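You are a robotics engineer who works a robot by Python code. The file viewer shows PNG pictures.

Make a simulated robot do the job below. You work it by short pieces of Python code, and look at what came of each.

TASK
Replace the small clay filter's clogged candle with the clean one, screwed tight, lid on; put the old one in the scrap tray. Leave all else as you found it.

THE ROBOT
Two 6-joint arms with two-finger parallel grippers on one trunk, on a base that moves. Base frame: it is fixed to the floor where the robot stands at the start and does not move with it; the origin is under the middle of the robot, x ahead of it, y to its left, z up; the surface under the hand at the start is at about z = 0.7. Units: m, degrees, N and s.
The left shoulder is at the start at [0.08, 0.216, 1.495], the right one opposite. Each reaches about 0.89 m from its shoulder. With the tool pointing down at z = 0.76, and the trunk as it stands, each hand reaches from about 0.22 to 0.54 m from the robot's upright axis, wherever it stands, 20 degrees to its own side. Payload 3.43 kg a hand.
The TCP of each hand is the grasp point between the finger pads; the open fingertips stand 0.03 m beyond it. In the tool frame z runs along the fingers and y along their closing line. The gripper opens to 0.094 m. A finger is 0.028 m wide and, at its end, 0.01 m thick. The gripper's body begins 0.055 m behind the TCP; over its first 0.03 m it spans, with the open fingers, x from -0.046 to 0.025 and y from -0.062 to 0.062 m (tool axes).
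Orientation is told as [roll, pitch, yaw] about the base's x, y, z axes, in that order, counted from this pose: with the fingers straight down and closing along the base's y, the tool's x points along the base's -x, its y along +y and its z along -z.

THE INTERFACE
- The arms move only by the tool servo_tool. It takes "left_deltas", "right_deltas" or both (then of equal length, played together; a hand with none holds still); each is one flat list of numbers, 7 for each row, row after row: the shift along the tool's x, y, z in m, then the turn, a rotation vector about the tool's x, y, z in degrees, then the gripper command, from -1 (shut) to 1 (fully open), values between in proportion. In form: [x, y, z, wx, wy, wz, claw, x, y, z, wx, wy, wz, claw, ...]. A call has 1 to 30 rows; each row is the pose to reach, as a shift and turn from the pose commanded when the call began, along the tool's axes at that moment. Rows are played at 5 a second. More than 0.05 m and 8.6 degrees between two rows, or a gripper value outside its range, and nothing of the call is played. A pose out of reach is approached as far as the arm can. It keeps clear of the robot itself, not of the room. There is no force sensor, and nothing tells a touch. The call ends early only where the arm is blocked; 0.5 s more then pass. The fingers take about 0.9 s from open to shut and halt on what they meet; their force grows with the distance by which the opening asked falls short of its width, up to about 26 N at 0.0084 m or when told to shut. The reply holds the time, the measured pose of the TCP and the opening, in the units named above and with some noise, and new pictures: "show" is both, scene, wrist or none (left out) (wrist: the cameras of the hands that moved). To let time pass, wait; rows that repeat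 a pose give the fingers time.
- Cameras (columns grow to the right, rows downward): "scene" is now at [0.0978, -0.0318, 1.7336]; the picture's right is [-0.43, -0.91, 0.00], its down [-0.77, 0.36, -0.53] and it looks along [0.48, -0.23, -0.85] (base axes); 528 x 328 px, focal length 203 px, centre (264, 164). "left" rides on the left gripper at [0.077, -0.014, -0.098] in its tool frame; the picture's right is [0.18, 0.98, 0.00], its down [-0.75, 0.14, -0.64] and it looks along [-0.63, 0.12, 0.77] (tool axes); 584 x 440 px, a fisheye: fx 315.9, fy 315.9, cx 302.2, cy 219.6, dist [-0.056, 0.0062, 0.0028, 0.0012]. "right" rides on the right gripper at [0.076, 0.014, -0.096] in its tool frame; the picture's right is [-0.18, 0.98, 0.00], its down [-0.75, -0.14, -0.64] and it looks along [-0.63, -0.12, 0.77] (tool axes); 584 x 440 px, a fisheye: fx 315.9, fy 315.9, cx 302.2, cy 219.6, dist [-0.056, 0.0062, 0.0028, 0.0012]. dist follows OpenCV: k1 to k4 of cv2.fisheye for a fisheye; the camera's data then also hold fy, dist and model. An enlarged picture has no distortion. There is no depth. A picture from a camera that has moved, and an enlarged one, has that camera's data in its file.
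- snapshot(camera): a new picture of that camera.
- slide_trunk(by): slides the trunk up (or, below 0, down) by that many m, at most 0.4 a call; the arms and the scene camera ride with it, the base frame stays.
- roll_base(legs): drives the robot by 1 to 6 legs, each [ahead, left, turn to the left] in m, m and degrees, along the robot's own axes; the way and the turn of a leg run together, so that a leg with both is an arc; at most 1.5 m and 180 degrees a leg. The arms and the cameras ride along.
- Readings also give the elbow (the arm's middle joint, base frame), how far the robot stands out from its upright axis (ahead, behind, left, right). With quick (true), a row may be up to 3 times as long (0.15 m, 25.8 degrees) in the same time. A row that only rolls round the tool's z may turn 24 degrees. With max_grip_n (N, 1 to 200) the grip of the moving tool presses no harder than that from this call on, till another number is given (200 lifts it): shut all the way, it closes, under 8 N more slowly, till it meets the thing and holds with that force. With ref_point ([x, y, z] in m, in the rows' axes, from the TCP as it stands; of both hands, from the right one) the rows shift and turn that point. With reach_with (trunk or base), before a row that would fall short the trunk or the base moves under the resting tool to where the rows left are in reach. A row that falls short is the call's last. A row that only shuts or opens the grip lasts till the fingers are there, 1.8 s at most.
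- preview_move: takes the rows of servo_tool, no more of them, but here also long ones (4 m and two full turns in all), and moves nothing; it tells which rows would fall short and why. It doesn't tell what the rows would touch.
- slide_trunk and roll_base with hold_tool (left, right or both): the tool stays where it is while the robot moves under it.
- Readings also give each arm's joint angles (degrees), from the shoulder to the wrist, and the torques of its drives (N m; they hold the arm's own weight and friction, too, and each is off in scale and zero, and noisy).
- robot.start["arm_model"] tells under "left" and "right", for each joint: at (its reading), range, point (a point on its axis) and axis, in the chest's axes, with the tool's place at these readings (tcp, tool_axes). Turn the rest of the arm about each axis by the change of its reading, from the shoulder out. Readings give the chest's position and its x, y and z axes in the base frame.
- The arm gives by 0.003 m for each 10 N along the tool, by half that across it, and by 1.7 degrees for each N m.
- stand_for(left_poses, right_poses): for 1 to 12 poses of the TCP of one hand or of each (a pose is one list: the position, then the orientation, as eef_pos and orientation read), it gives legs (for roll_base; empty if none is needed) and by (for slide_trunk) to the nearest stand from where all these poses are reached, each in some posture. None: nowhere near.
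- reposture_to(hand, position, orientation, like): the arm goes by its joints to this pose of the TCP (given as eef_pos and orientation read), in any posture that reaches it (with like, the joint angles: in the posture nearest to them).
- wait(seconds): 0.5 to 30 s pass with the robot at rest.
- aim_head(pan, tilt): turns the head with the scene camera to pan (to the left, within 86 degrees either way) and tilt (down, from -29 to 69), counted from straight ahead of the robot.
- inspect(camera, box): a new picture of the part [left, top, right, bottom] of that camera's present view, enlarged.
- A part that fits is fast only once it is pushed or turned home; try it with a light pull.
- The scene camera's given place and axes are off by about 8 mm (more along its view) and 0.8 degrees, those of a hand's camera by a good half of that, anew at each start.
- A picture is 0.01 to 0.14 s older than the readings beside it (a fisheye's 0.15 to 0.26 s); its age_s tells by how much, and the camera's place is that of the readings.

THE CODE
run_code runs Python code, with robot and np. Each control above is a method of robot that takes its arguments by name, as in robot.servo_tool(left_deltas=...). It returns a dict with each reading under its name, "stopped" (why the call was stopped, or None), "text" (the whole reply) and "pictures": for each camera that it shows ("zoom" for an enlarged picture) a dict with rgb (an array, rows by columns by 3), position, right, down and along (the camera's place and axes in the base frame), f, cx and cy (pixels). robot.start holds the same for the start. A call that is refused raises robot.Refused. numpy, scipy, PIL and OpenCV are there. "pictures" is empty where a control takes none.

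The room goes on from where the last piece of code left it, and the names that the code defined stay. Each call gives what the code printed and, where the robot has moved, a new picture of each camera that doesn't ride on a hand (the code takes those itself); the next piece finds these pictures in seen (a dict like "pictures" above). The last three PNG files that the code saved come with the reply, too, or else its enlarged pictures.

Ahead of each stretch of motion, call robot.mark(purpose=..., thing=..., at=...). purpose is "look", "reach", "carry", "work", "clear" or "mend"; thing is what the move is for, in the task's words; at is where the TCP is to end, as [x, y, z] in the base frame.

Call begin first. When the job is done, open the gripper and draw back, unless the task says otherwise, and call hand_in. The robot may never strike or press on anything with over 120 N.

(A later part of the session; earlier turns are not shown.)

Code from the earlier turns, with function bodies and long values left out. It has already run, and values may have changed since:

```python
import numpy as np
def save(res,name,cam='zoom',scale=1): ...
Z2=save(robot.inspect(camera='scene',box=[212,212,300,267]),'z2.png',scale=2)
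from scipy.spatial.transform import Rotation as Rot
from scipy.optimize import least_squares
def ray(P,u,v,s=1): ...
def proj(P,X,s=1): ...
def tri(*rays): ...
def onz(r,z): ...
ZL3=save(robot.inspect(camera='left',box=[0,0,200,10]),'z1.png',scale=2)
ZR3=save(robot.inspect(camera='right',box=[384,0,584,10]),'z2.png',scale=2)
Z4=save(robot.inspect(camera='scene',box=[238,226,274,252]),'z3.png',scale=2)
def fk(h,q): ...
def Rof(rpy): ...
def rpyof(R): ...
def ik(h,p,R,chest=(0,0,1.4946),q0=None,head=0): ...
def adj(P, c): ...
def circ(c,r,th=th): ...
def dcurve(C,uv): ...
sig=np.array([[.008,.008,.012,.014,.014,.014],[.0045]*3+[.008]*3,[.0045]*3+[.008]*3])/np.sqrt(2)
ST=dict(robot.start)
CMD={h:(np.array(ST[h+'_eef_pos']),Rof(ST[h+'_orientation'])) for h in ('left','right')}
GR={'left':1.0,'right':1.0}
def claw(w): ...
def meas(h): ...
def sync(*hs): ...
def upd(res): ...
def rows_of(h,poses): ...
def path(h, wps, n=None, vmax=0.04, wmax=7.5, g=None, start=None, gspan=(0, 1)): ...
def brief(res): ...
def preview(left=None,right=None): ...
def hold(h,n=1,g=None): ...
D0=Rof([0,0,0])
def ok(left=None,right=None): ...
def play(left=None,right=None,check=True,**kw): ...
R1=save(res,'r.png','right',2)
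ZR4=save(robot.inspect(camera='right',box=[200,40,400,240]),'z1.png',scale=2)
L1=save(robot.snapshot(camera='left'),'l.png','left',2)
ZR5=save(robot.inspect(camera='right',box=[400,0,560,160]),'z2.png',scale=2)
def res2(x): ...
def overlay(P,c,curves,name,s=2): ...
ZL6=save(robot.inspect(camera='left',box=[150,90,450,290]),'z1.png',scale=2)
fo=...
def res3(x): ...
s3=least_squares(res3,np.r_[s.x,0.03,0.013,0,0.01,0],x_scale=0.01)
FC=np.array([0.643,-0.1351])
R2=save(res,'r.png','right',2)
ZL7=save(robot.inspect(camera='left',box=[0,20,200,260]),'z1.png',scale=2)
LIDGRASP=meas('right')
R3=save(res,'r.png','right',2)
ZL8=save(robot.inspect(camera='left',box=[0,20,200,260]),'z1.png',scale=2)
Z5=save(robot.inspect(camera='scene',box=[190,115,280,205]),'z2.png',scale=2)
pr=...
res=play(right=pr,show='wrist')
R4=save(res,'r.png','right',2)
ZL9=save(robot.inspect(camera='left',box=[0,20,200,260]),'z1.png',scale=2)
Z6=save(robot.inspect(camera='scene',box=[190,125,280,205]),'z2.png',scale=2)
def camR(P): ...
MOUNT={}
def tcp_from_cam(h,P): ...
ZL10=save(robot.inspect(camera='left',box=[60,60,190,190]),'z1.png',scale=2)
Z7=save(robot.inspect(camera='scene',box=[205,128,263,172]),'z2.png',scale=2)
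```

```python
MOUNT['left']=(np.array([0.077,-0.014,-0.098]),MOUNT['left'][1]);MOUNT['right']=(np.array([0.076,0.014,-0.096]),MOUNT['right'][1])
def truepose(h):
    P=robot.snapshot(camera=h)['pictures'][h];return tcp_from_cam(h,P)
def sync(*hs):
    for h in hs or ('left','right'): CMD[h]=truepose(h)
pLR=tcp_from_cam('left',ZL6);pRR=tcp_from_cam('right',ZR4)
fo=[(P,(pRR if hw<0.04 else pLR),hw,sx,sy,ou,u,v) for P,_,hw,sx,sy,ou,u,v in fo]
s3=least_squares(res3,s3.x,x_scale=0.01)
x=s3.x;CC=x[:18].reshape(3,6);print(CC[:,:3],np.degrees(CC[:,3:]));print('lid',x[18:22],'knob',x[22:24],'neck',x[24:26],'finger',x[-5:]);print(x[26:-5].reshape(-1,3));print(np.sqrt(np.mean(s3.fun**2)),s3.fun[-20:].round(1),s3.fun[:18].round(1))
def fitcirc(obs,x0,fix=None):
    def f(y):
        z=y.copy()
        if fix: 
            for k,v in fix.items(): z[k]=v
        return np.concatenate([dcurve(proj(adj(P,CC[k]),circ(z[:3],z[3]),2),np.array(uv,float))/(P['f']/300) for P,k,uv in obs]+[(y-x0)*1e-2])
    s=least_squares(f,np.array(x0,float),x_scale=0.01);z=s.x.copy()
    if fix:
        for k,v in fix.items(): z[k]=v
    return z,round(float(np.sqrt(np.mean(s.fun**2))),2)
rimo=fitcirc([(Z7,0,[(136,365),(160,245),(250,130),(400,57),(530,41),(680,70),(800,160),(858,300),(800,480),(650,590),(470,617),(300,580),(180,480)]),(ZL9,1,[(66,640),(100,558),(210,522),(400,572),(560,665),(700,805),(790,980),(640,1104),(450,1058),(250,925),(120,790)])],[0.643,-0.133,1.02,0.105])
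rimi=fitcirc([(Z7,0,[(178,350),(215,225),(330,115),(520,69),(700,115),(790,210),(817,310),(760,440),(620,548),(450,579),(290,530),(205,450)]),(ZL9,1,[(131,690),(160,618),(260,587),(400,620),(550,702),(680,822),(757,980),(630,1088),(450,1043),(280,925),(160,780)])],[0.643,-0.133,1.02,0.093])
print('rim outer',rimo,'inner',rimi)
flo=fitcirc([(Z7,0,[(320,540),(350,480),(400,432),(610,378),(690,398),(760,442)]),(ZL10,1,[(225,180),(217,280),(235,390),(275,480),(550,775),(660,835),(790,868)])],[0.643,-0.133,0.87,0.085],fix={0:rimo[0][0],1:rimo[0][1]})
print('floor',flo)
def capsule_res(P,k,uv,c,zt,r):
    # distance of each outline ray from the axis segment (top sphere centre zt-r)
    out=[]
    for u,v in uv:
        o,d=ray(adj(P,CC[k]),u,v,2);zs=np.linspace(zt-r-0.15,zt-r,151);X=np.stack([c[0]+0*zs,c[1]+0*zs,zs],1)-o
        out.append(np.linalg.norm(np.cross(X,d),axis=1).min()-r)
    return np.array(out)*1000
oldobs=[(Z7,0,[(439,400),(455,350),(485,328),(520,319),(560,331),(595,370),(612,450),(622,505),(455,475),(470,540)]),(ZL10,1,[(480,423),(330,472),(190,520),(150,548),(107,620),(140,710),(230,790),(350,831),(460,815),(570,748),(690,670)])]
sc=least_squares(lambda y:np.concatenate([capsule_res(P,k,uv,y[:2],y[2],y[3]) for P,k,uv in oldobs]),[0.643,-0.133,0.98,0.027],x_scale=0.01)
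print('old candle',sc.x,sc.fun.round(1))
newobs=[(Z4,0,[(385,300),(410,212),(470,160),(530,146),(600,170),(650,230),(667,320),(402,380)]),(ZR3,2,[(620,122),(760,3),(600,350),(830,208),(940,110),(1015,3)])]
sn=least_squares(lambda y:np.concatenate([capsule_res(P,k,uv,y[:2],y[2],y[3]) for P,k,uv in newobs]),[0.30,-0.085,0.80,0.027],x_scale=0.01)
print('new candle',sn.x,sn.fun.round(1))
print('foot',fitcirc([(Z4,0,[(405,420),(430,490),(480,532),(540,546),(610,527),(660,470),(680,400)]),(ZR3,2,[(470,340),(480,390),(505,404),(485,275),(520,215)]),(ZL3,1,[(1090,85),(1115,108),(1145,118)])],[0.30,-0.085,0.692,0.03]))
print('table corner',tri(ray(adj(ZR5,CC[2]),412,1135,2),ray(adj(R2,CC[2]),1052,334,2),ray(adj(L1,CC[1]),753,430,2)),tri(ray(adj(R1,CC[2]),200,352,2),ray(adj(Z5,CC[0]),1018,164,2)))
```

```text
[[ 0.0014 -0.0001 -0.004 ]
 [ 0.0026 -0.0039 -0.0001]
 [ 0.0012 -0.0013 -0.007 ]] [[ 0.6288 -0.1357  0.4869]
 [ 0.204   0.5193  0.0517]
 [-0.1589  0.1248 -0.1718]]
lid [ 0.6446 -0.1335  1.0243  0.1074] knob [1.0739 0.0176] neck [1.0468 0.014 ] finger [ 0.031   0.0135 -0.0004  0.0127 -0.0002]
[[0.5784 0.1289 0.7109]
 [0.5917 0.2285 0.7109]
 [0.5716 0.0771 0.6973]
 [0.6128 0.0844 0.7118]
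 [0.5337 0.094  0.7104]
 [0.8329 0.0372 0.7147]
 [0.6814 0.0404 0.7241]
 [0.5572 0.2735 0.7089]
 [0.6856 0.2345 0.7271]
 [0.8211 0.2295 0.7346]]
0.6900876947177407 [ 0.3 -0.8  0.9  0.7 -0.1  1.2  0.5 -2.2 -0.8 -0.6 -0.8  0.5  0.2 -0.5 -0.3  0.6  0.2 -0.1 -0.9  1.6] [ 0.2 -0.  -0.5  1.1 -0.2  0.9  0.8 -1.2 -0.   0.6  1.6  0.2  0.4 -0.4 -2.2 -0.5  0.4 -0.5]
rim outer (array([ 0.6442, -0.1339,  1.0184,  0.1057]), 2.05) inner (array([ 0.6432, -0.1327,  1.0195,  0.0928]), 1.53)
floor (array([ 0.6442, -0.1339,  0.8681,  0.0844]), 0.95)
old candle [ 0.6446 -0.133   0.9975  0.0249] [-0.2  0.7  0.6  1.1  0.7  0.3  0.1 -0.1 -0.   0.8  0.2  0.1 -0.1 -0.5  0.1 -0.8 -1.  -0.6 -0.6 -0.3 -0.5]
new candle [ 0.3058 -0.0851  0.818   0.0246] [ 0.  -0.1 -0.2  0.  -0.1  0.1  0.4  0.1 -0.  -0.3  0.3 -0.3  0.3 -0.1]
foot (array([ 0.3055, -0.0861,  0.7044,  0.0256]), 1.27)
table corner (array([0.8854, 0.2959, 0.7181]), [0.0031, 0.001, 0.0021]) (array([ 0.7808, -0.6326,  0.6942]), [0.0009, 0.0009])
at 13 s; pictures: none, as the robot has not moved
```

```python
lineA=[(R4,2,[(132,153),(293,96),(895,62),(1160,140)]),(ZR3,2,[(0,632),(1166,540)]),(ZL9,1,[(355,3),(1166,447)]),(Z2,0,[(0,351),(1054,5)])]
lineB=[(R4,2,[(237,447),(333,444),(885,425),(1160,417)]),(ZR3,2,[(0,1012),(560,982)]),(ZL9,1,[(3,288),(410,450),(1040,712)]),(Z6,0,[(520,635),(900,521)])]
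def lres(y):
    o=[]
    for L,a in((lineA,y[2]),(lineB,y[3])):
        for P,k,uv in L:
            for u,v in uv:
                X=onz(ray(adj(P,CC[k]),u,v,2),y[0]);oo,d=ray(adj(P,CC[k]),u,v,2);X=oo+d*(y[0]-oo[2])/d[2]
                o.append((X[0]*np.cos(y[1])+X[1]*np.sin(y[1])-a)*1000)
    return o
sl=least_squares(lres,[0.692,-0.127,0.4,0.56],x_scale=0.01);print(sl.x,np.degrees(sl.x[1]),np.round(sl.fun,1))
def zrange(h,xy,head,base=(0,0),cz=1.4946):
    good=[]
    for z in np.arange(0.7,1.3,0.01):
        q,e=ik(h,[xy[0],xy[1],z],Rof([0,0,head]),chest=(base[0],base[1],cz),head=head)
        if e<0.5 and q[3]>22: good.append(z)
    return (round(good[0],2),round(good[-1],2)) if good else None
for head,base in((-12,(0,0)),(-15,(0,0)),(-18,(0,0)),(-10,(0.03,-0.02))):
    print(head,base,'L filter',zrange('left',(0.644,-0.133),head,base),'R filter',zrange('right',(0.644,-0.133),head,base),'L tray',zrange('left',(0.74,0.12),head,base))
```

```text
[ 0.6879 -0.134   0.3872  0.5509] -7.675228206069492 [ 0.6 -0.1 -2.3 -1.7  2.1 -0.5 -0.5 -1.3  0.9  2.6 -0.3 -0.2 -1.3 -2.2 -0.3 -0.5 -0.7 -2.2  1.9  2.7  3. ]
-12 (0, 0) L filter (np.float64(1.0), np.float64(1.2)) R filter (np.float64(1.01), np.float64(1.2)) L tray (np.float64(1.02), np.float64(1.21))
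-15 (0, 0) L filter (np.float64(0.98), np.float64(1.18)) R filter (np.float64(1.04), np.float64(1.23)) L tray (np.float64(0.99), np.float64(1.19))
-18 (0, 0) L filter (np.float64(0.96), np.float64(1.16)) R filter (np.float64(1.07), np.float64(1.25)) L tray (np.float64(0.97), np.float64(1.18))
-10 (0.03, -0.02) L filter (np.float64(0.95), np.float64(1.16)) R filter (np.float64(0.94), np.float64(1.15)) L tray (np.float64(0.97), np.float64(1.17))
at 13 s; pictures: none, as the robot has not moved
```

```python
sync('right');print(CMD['right'][0],rpyof(CMD['right'][1]))
LIDGRASP=tcp_from_cam('right',R2)
p0,R0=CMD['right']
robot.mark(purpose='carry',thing="the filter's lid",at=[float(p0[0]),float(p0[1]),0.762])
log=[]
for i,z in enumerate((0.774,0.768,0.763,0.758,0.753)):
    res=play(right=path('right',[([p0[0],p0[1],z],R0)],n=3 if i==0 else 1),quiet=True,check=False)
    pt,Rt=truepose('right');tq=ST['right_joint torques']
    print(z,pt,rpyof(Rt).round(2),tq);log.append(tq[1])
    if pt[2]-z>0.0012 or tq[1]<log[0]-1.6 or tq[1]<8.5: break
R5=save(robot.snapshot(camera='right'),'r.png','right',2)
```

```text
[ 0.4076 -0.388   0.8025] [-0.1129  0.3309  0.2338]
0.774 [ 0.4099 -0.3891  0.7749] [-0.04  0.3   0.13] [0.36, 12.35, 0.21, 7.18, -0.04, -0.19, 0.06]
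0.768 [ 0.4092 -0.3888  0.769 ] [-0.1   0.34  0.11] [-0.08, 12.39, 0.35, 6.43, -0.03, 0.07, 0.15]
0.763 [ 0.4093 -0.3888  0.769 ] [-0.11  0.27  0.12] [-1.28, 9.38, 0.43, 4.46, 0.28, 0.49, 0.19]
at 16 s; pictures: scene, r.png
```

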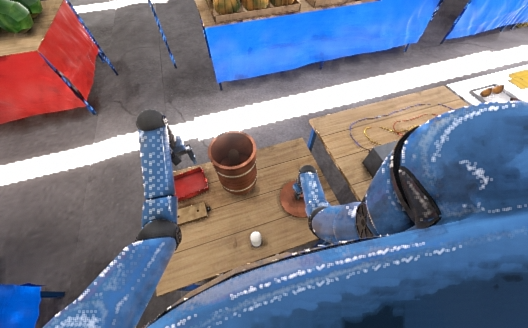

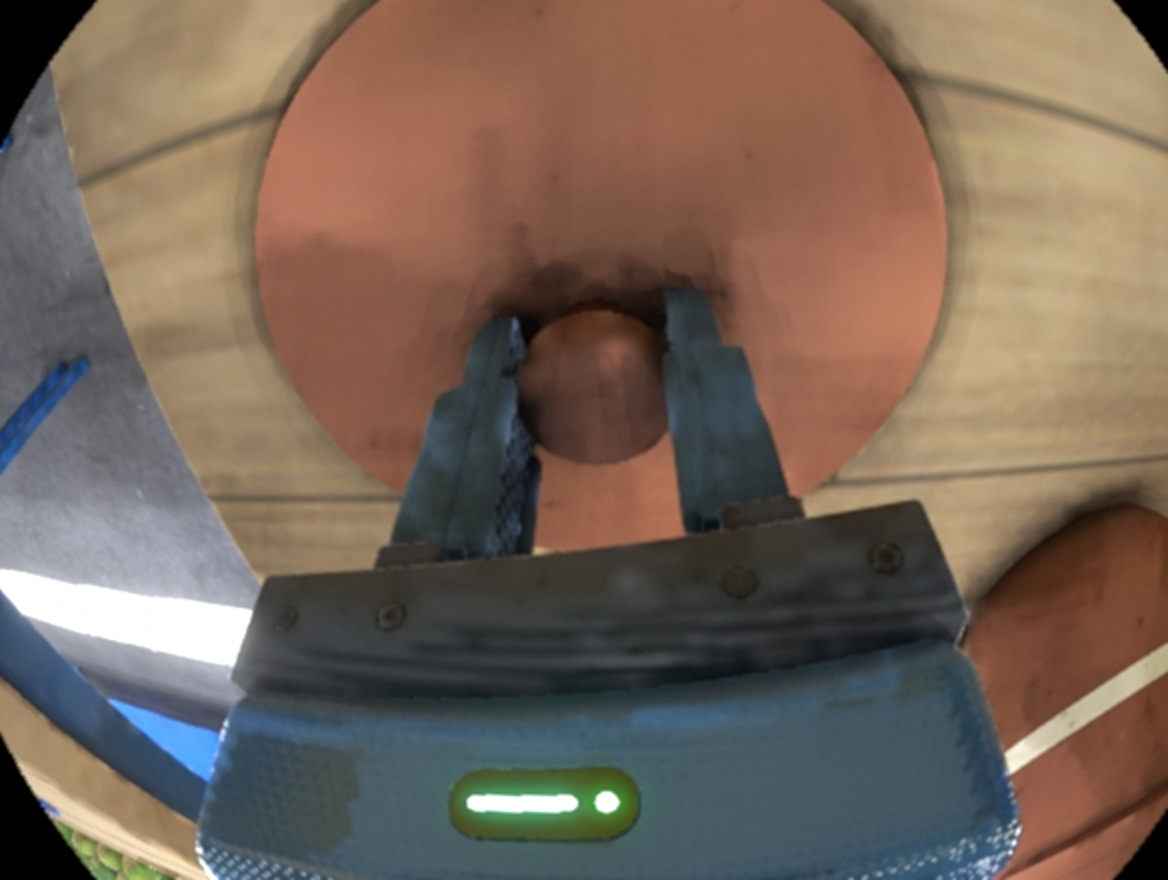

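```python
LIDDOWN=(pt.copy(),Rt.copy())
p0,R0=CMD['right']
robot.mark(purpose='clear',thing="the filter's lid",at=[0.46,-0.35,1.0])
up=np.array([p0[0],p0[1],0.768])
pr=[(up,R0,claw(0.045)),(up,R0,claw(0.062))]
GR['right']=claw(0.062)
pr+=path('right',[([p0[0],p0[1],0.83],R0),([0.46,-0.35,1.0],D0)],start=(up,R0))
GR['right']=-1
res=play(right=pr)
robot.mark(purpose='reach',thing="the clogged candle",at=[0.644,-0.133,0.97])
res=upd(robot.roll_base(legs=[[0,0,-17.5]]));brief(res);print(res['text'][-600:])
sync();print(CMD['left'][0],rpyof(CMD['left'][1]),CMD['right'][0])
L2=save(robot.snapshot(camera='left'),'l.png','left',2)
ZL11=save(robot.inspect(camera='left',box=[140,0,420,280]),'z1.png',scale=2)
```

```text
t 19.2 stopped None
  left [0.603, 0.0803, 1.1149] [0.0, 0.0, -0.1] w 0.0942 q [-14.5, 34.8, 0.0, 80.3, 0.0, -115.1, 14.5] tq [1.03, 18.02, 0.85, 6.4, -0.05, -0.04, 0.05]
  right [0.461, -0.3508, 0.9994] [0.2, -0.1, 0.2] w 0.0625 q [19.7, 8.6, 0.0, 99.5, 0.2, -108.0, -19.8] tq [-0.34, 11.39, 0.69, 6.36, -0.03, 0.0, 0.13]
  chest [-0.0, -0.0002, 1.4941] base [-0.0009, -0.0012, 0.0]
t 20.8 stopped None
  left [0.6008, -0.1028, 1.1134] [-0.1, 0.0, -17.4] w 0.0942 q [-14.5, 34.8, 0.0, 80.3, 0.0, -115.1, 14.5] tq [1.83, 17.8, 1.32, 5.82, 0.05, -0.04, 0.01]
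  right [0.3348, -0.471, 0.9995] [0.2, 0.0, -17.2] w 0.0625 q [19.7, 8.5, 0.0, 99.5, 0.2, -108.0, -19.8] tq [-0.28, 11.7, 0.33, 6.57, -0.1, -0.13, 0.1]
  chest [-0.0003, 0.0007, 1.4933] base [0.0004, 0.0023, -17.6]
 0.01]
left_elbow: [0.3422, 0.0573, 1.2158]
right_eef_pos: [0.3348, -0.471, 0.9995]
right_orientation: [0.2, 0.0, -17.2]
right_width: 0.0625
right_joint angles: [19.7, 8.5, 0.0, 99.5, 0.2, -108.0, -19.8]
right_joint torques: [-0.28, 11.7, 0.33, 6.57, -0.1, -0.13, 0.1]
right_elbow: [0.0859, -0.2843, 1.1449]
trunk travel left (down, up): [-0.826, 0.014]
robot x, y, heading: [0.0004, 0.0023, -17.6]
stands out: [0.652, 0.367, 0.355, 0.4]
chest position: [-0.0003, 0.0007, 1.4933]
chest axes: [[0.9541, -0.2994, -0.0005], [0.2994, 0.9541, -0.0006], [0.0007, 0.0005, 1.0]]
head pan, tilt: [-25.2, 58.0]
[ 0.6015 -0.1029  1.1145] [  0.0477  -0.0634 -17.4365] [ 0.3348 -0.4735  1.    ]
at 21 s; pictures: scene, l.png, z1.png
```

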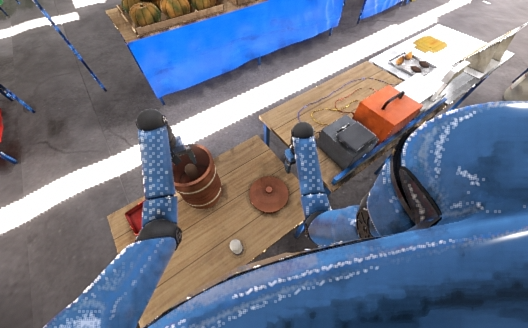

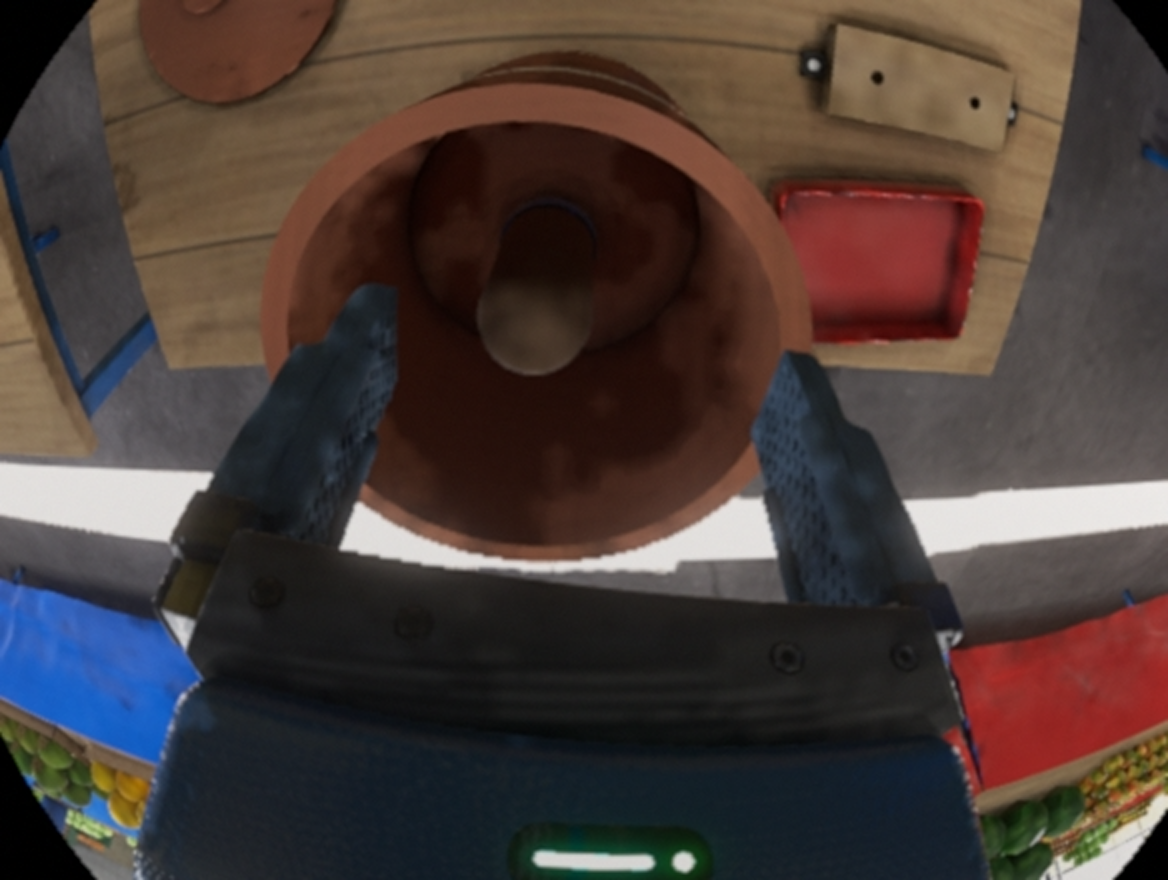

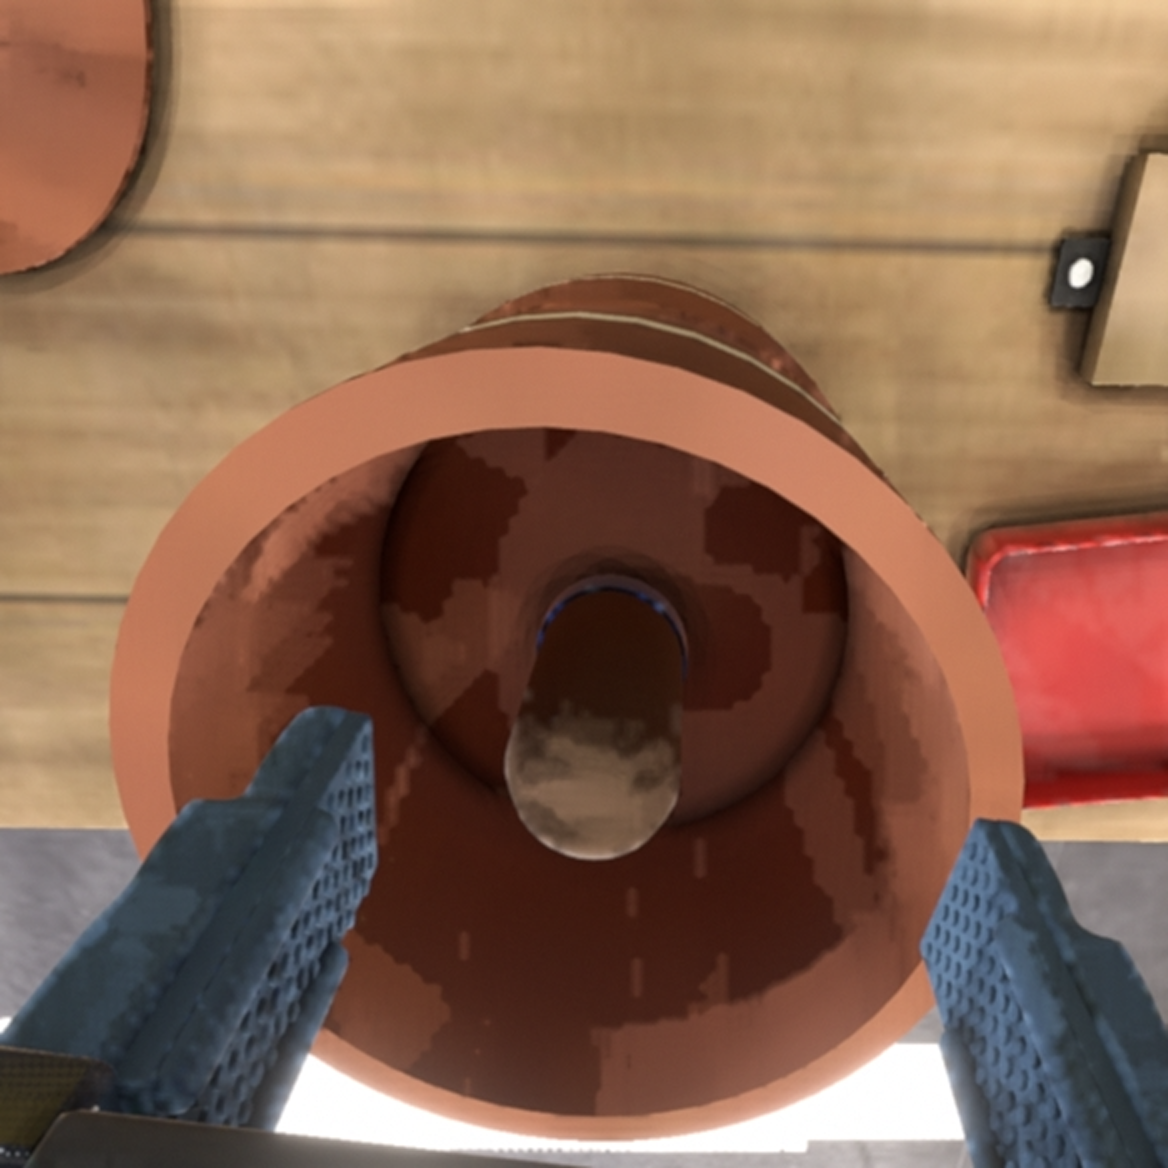

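```python
o11=[(110,710),(130,590),(200,478),(330,385),(530,346),(700,372),(860,462),(970,585),(1023,770),(620,1141),(450,1120),(800,1110)]
i11=[(168,730),(190,635),(280,515),(420,442),(560,428),(700,458),(850,548),(935,660),(970,800),(600,1115),(450,1095),(800,1075)]
print(fitcirc([(ZL11,1,o11)],[0.644,-0.133,1.019,0.1057],fix={3:0.1057}),fitcirc([(ZL11,1,i11)],[0.644,-0.133,1.019,0.0928],fix={3:0.0928}))
print(fitcirc([(ZL11,1,[(380,590),(395,510),(400,680),(450,750),(500,790),(690,822),(780,772),(835,690),(848,600)])],[0.644,-0.133,0.868,0.0844],fix={3:0.0844}))
c11=[(505,765),(520,820),(560,851),(600,860),(650,838),(680,785),(683,710),(530,675)]
sc2=least_squares(lambda y:capsule_res(ZL11,1,c11,y[:2],0.9975,y[2]),[0.644,-0.133,0.025],x_scale=0.01);print(sc2.x,sc2.fun.round(1))
CH=np.array(ST['chest position']);HD=-17.45
for yaw in(-17.4,-100,-190):
    print(yaw,ik('left',[0.644,-0.133,0.97],Rof([0,0,yaw]),chest=CH,head=HD,q0=[-14,40,0,40,0,-80,14+yaw+17]))
```

```text
(array([ 0.6446, -0.1319,  1.0216,  0.1057]), 1.4) (array([ 0.6439, -0.1317,  1.0231,  0.0928]), 1.0)
(array([ 0.6451, -0.1313,  0.8712,  0.0844]), 0.79)
[ 0.6463 -0.1324  0.0248] [-0.1  0.2 -0.2  0.3 -0.3 -0.1  0.3 -0.1]
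-17.4 (array([-14.6,  46.9,   0. ,  31.8,   0. , -78.8,  14.7]), 0.0)
-100 (array([-14.6,  46.9,   0. ,  31.8,   0. , -78.8, -67.9]), 0.0)
-190 (array([ -14.6,   47. ,    0. ,   31.7,    0. ,  -78.7, -157.9]), 0.0)
at 21 s; pictures: none, as the robot has not moved
```

```python
def rows_of(h,poses):
    p0,R0=CMD[h];out=[];prev=np.zeros(3)
    for p,R,g in poses:
        w=np.degrees(Rot.from_matrix(R0.T@R).as_rotvec());n=np.linalg.norm(w)
        if n>1e-6:
            alt=w-360*w/n
            if np.linalg.norm(alt-prev)<np.linalg.norm(w-prev): w=alt
        prev=w
        out+=list(R0.T@(np.array(p)-p0))+list(w)+[g]
    return [float(x) for x in out]
AX=np.array([0.6446,-0.132])
Y=lambda a:Rof([0,0,a])
pl=path('left',[([0.635,-0.126,1.10],Y(-100)),([AX[0],AX[1],1.045],Y(-194))],g=claw(0.075),wmax=8.3)
print(len(pl))
robot.mark(purpose='reach',thing="the clogged candle",at=[0.6446,-0.132,0.97])
res=play(left=pl,show='none')
print(res['text'].split('\n')[-8:])
pt,Rt=truepose('left');print(pt,rpyof(Rt))
L3=save(robot.snapshot(camera='left'),'l.png','left',2)
ZL12=save(robot.inspect(camera='left',box=[140,0,460,300]),'z1.png',scale=2)
```

```text
27
t 26.5 stopped None
  left [0.6432, -0.1335, 1.0437] [0.0, -0.1, 166.2] w 0.0758 q [-14.7, 42.9, 0.0, 52.8, 0.0, -95.9, -161.7] tq [0.93, 20.62, 1.71, 6.22, -0.11, -0.06, 0.03]
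  right [0.3346, -0.4715, 0.9994] [0.2, 0.0, -17.2] w 0.0625 q [19.7, 8.6, 0.0, 99.4, 0.2, -108.0, -19.8] tq [0.04, 11.04, 0.38, 6.39, -0.01, -0.14, 0.13]
  chest [0.0004, -0.0001, 1.4958] base [0.0003, 0.0022, -17.6]
['right_elbow: [0.0859, -0.2843, 1.1449]', "left joints allow a turn about the tool's z of: [10.0, -330.0]", 'trunk travel left (down, up): [-0.826, 0.014]', 'robot x, y, heading: [0.0003, 0.0022, -17.6]', 'stands out: [0.757, 0.367, 0.355, 0.401]', 'chest position: [0.0004, -0.0001, 1.4958]', 'chest axes: [[0.9543, -0.2989, -0.0003], [0.2989, 0.9543, 0.0001], [0.0002, -0.0001, 1.0]]', 'head pan, tilt: [-25.2, 58.0]']
[ 0.6451 -0.1305  1.0438] [ -0.1114  -0.2193 166.1481]
at 27 s; pictures: scene, l.png, z1.png
```

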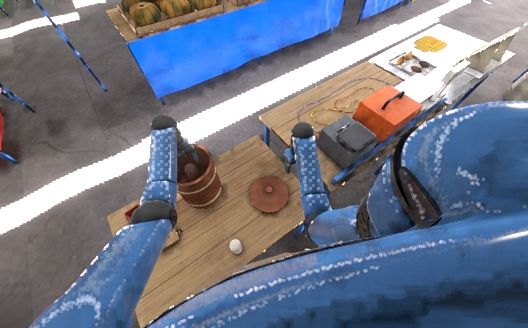

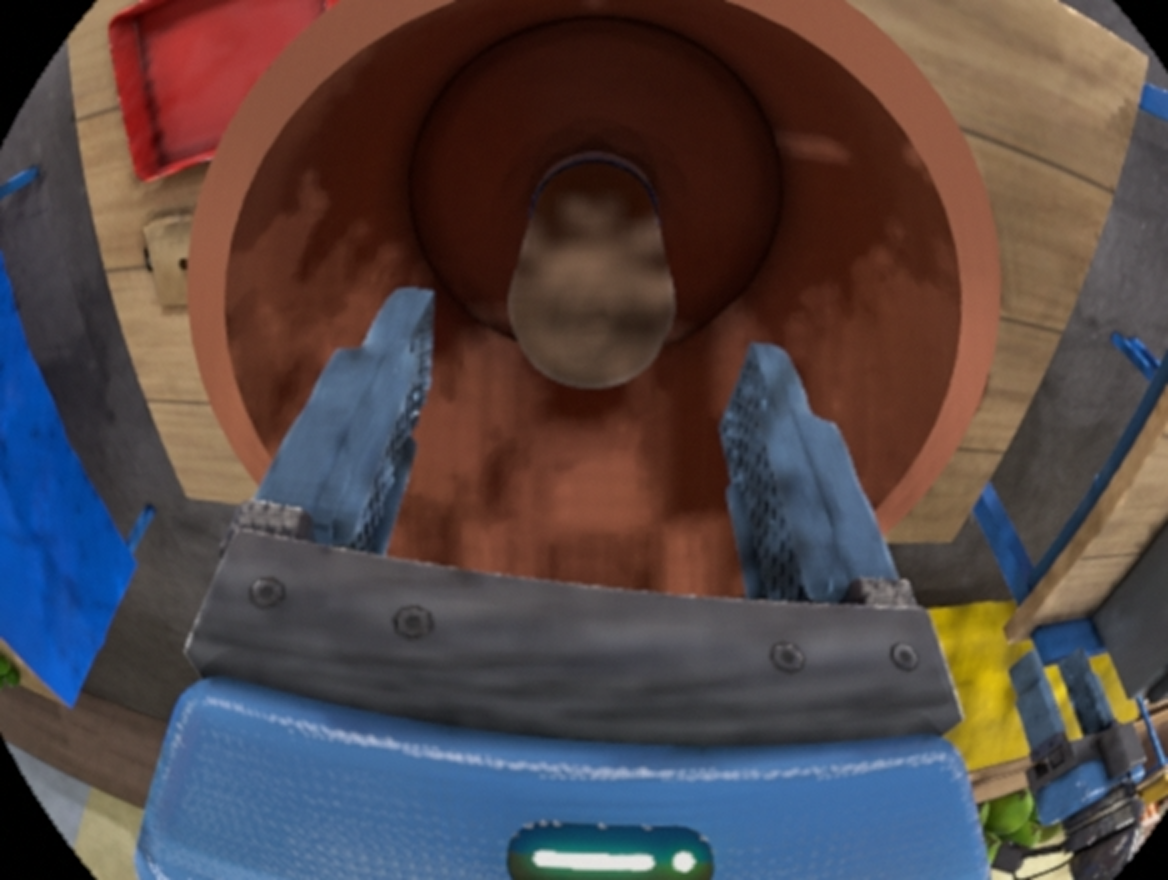

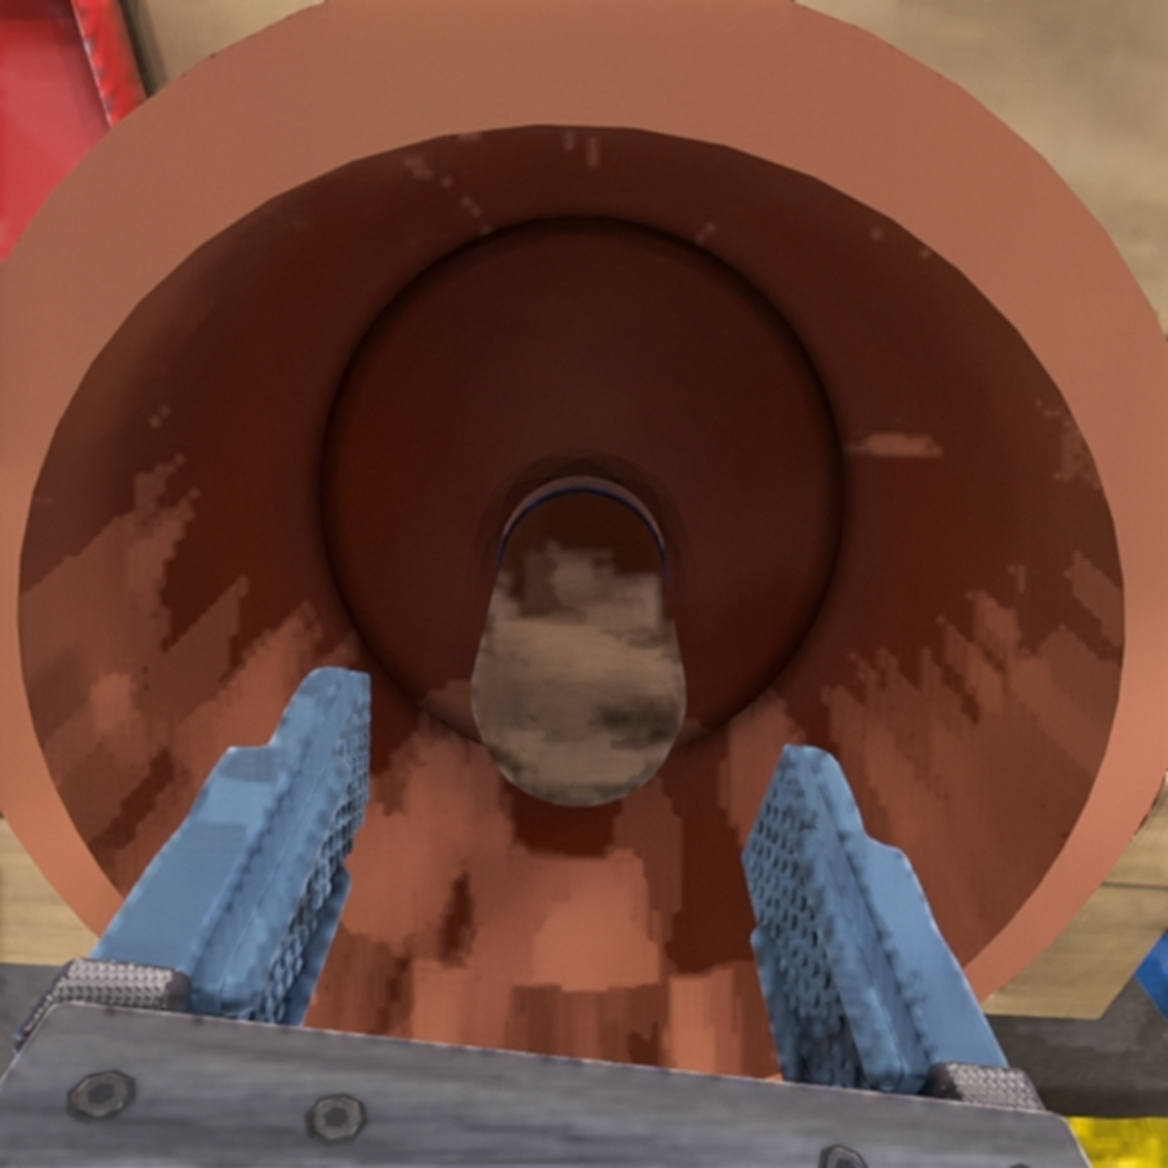

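```python
i12=[(18,620),(35,490),(90,365),(190,255),(340,165),(540,125),(720,146),(880,215),(1015,328),(1100,480),(1126,630),(1090,790),(1000,930),(50,770),(120,890)]
o12=[(3,260),(110,128),(215,52),(325,2),(800,2),(940,72),(1040,152),(1165,335),(1135,835),(990,995),(50,885)]
f12=[(320,470),(350,350),(440,258),(580,216),(720,258),(815,360),(845,490),(820,610),(740,718),(350,620),(420,705)]
c12=[(471,690),(485,750),(530,793),(580,806),(635,790),(672,750),(686,695),(490,605),(670,610)]
f11=[(380,590),(395,510),(400,680),(450,750),(500,790),(690,822),(780,772),(835,690),(848,600)]
print(fitcirc([(ZL12,1,o12)],[0.644,-0.133,1.019,0.1057],fix={3:0.1057}),fitcirc([(ZL12,1,i12)],[0.644,-0.133,1.019,0.0928],fix={3:0.0928}),fitcirc([(ZL12,1,f12)],[0.644,-0.133,0.868,0.0844],fix={3:0.0844}))
o9=[(66,640),(100,558),(210,522),(400,572),(560,665),(700,805),(790,980),(640,1104),(450,1058),(250,925),(120,790)]
i9=[(131,690),(160,618),(260,587),(400,620),(550,702),(680,822),(757,980),(630,1088),(450,1043),(280,925),(160,780)]
p12=tcp_from_cam('left',ZL12)
foL=[f for f in fo if f[0] is ZL6]+[(ZL12,p12,.0379,1,-1,0,370,675),(ZL12,p12,.0379,1,1,0,784,745),(ZL12,p12,.0379,-1,1,0,741,857),(ZL12,p12,.0379,-1,-1,0,369,795)]
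def cap2(Q,uv,c,zt,r):
    out=[]
    for u,v in uv:
        o,d=ray(Q,u,v,2);zs=np.linspace(zt-r-0.15,zt-r,151);X=np.stack([c[0]+0*zs,c[1]+0*zs,zs],1)-o
        out.append(np.linalg.norm(np.cross(X,d),axis=1).min()-r)
    return np.array(out)*1000
def resL(y):
    c=y[:6];cx,cy,zr,ro,ri,zf,rf=y[6:13];o=[c/sig[1]];sh=y[13:15]
    for P,oo,ii,ff,s_ in((ZL11,o11,i11,f11,0),(ZL12,o12,i12,f12,0),(ZL9,o9,i9,None,1)):
        Q=adj(P,c);a,b=cx+s_*sh[0],cy+s_*sh[1]
        for uv,z,r_ in((oo,zr,ro),(ii,zr,ri),(ff,zf,rf)):
            if uv: o.append(dcurve(proj(Q,circ([a,b,z],r_),2),np.array(uv,float))/2.5)
    o.append(sh/0.0015)
    for P,(p,R),hw,sx,sy,ou,u,v in foL:
        o.append((proj(adj(P,c),p+R@[sx*y[16]+y[17],sy*(hw+y[18]),y[15]],2)[0]-[u,v])/4)
    o.append((y[15:19]-[0.031,0.0135,0,0])/[.001,.001,.0007,.001])
    for P,uv in((ZL11,c11),(ZL12,c12)): o.append(cap2(adj(P,c),uv,y[19:21],y[21],y[22])/0.4)
    o.append([(y[21]-0.9975)/0.003])
    return np.concatenate(o)
sL=least_squares(resL,np.r_[CC[1],0.6446,-0.132,1.02,0.1057,0.0928,0.869,0.0844,0,0,0.031,0.0135,0,0,0.6446,-0.132,0.9975,0.025],x_scale=0.01)
y=sL.x;print(y[:3],np.degrees(y[3:6]),'pot',y[6:13],'shift',y[13:15],'fing',y[15:19],'candle',y[19:],np.sqrt(np.mean(sL.fun**2)))
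print(np.sqrt(np.diag(np.linalg.inv(sL.jac.T@sL.jac))))
```

```text
(array([ 0.6399, -0.1311,  1.0197,  0.1057]), 0.49) (array([ 0.6407, -0.1312,  1.0204,  0.0928]), 0.81) (array([ 0.6405, -0.1314,  0.872 ,  0.0844]), 1.19)
[ 0.0037 -0.0038 -0.0044] [ 0.4598  0.3763 -0.1189] pot [ 0.6424 -0.1317  1.0217  0.1066  0.0943  0.8684  0.0862] shift [-0.0009 -0.0031] fing [0.0314 0.0134 0.001  0.0005] candle [ 0.6427 -0.1317  1.0003  0.0247] 0.808409652676731
[0.0004 0.0009 0.0013 0.0025 0.0024 0.0028 0.0002 0.0001 0.0012 0.0005 0.0005 0.002  0.0005 0.0007 0.0008 0.0009 0.0003 0.0006 0.0004 0.0002 0.0002 0.0013
 0.0002]
at 27 s; pictures: none, as the robot has not moved
```

```python
CC[1]=y[:6]
AX=np.array([0.6422,-0.1324]);ZG=0.973
Z8=save(robot.inspect(camera='scene',box=[165,140,235,215]),'z2.png',scale=2)
pl=path('left',[([AX[0],AX[1],1.02],Y(-194)),([AX[0],AX[1],ZG],Y(-194))],n=5,g=claw(0.064))
pl+=[(pl[-1][0],pl[-1][1],-1.0)]*2
res=play(left=pl)
pt,Rt=truepose('left');print(pt,rpyof(Rt))
L4=save(robot.snapshot(camera='left'),'l.png','left',2)
ZL13=save(robot.inspect(camera='left',box=[140,0,460,300]),'z1.png',scale=2)
Z8=save(robot.inspect(camera='scene',box=[165,140,235,215]),'z2.png',scale=2)
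```

```text
t 29.2 stopped None
  left [0.6414, -0.1318, 0.9721] [0.1, 0.0, 166.1] w 0.0481 q [-14.8, 44.9, 0.0, 36.0, 0.1, -80.8, -161.6] tq [1.62, 19.72, 0.82, 6.63, -0.18, -0.51, 0.05]
  right [0.3348, -0.473, 0.9984] [0.2, 0.0, -17.2] w 0.0625 q [19.7, 8.6, 0.0, 99.5, 0.2, -108.0, -19.8] tq [0.1, 11.1, 0.27, 6.46, 0.01, -0.13, 0.07]
  chest [0.0014, 0.0003, 1.4939] base [0.0004, 0.0022, -17.6]
[ 0.6415 -0.1321  0.9713] [  0.1672   0.0597 166.1333]
at 29 s; pictures: scene, l.png, z1.png, z2.png
```

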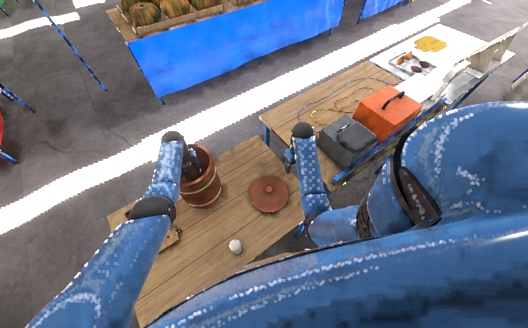

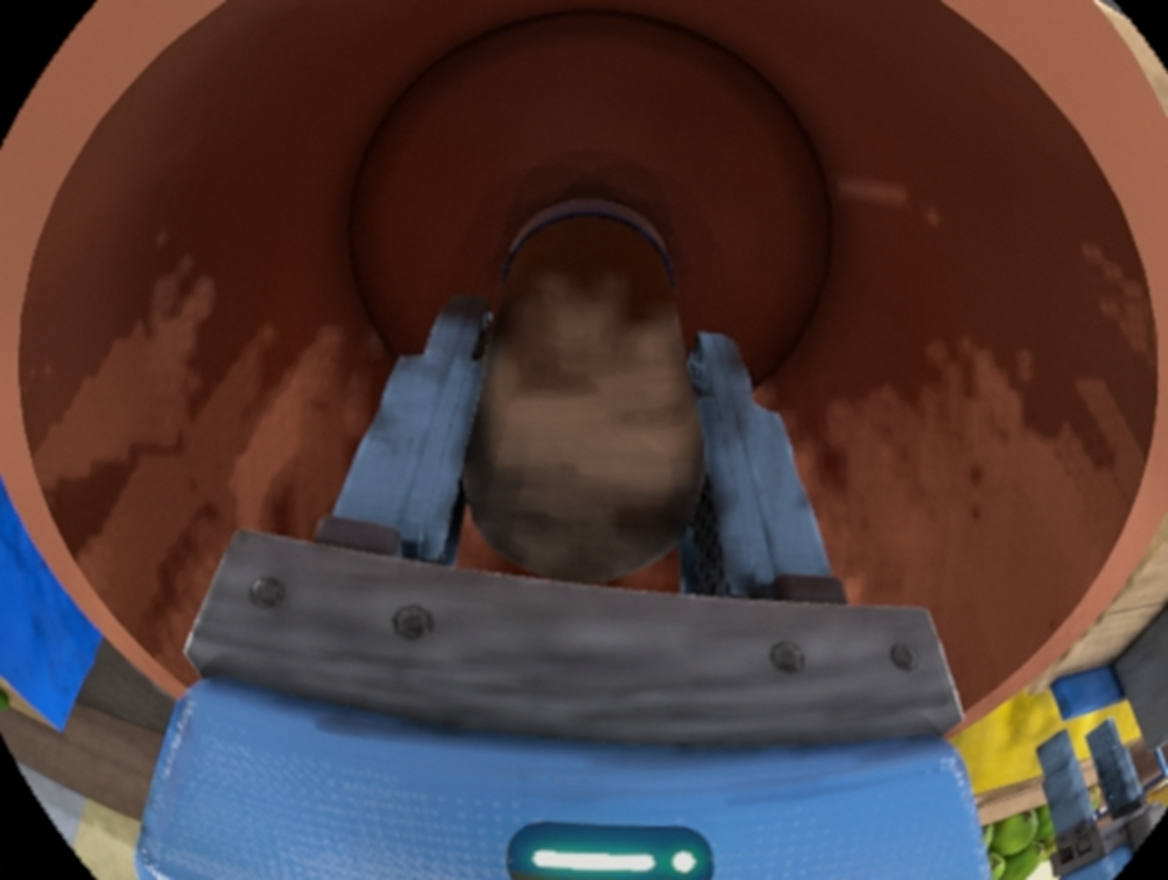

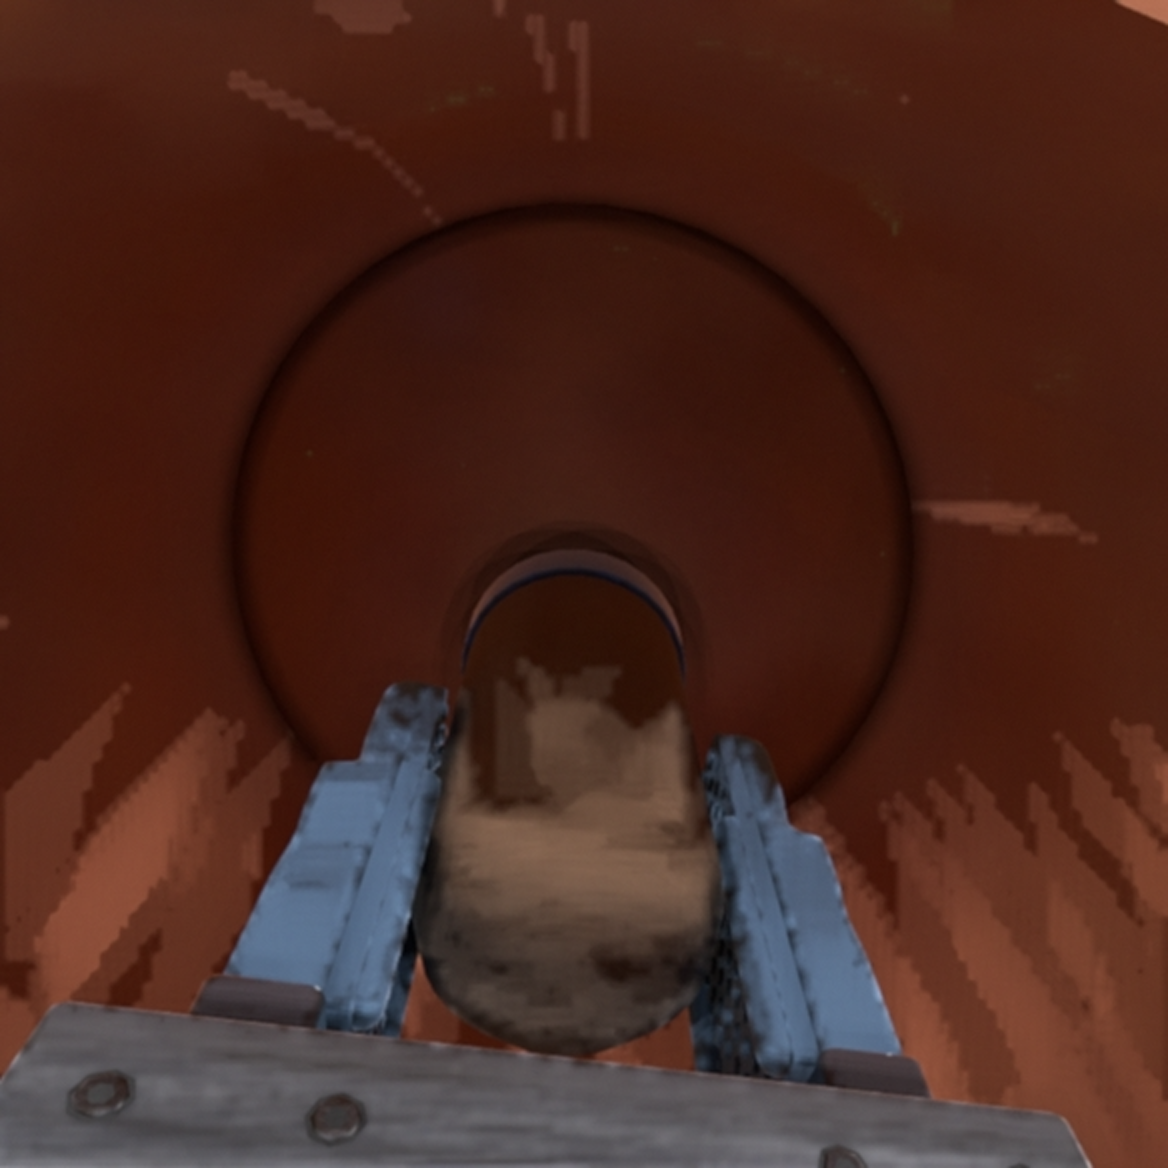

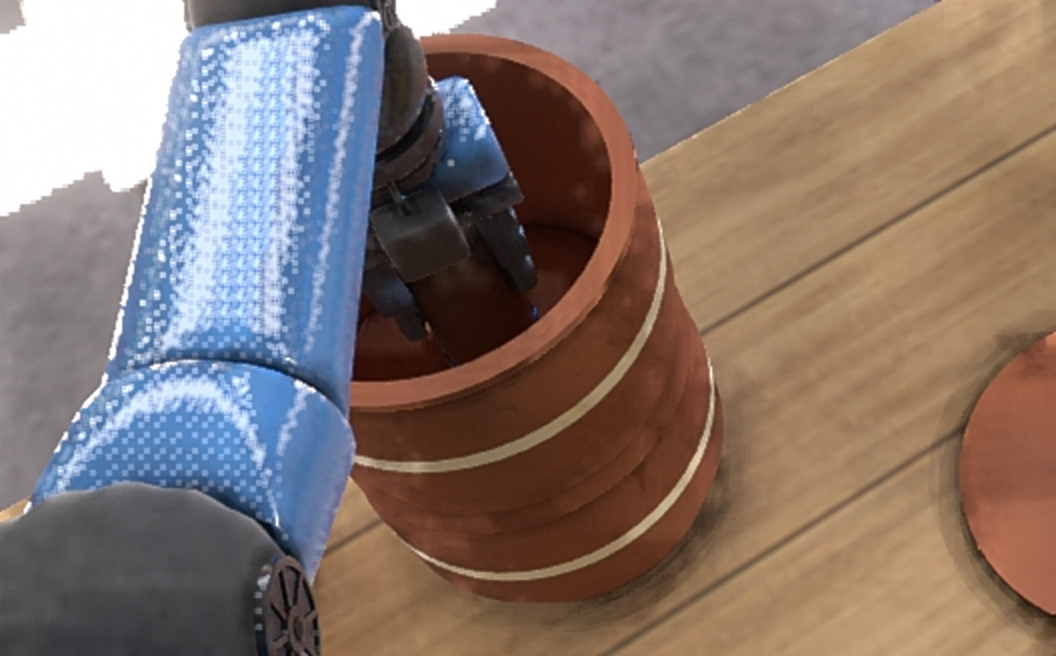

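```python
Rp=robot.snapshot(camera='right')['pictures']['right'];print(proj(Rp,[[0.6425,-0.1316,z] for z in(0.7,0.85,1.0)]))
ZRa=save(robot.inspect(camera='right',box=[470,130,584,330]),'z1.png',scale=2)
ZLa=save(robot.inspect(camera='left',box=[230,0,370,10]),'z2.png',scale=2)
ZSa=save(robot.inspect(camera='scene',box=[180,172,226,210]),'z3.png',scale=2)
```

```text
[[545.4166 159.2049]
 [592.3026 210.5377]
 [643.7588 282.9259]]
at 29 s; pictures: z1.png, z2.png, z3.png
```

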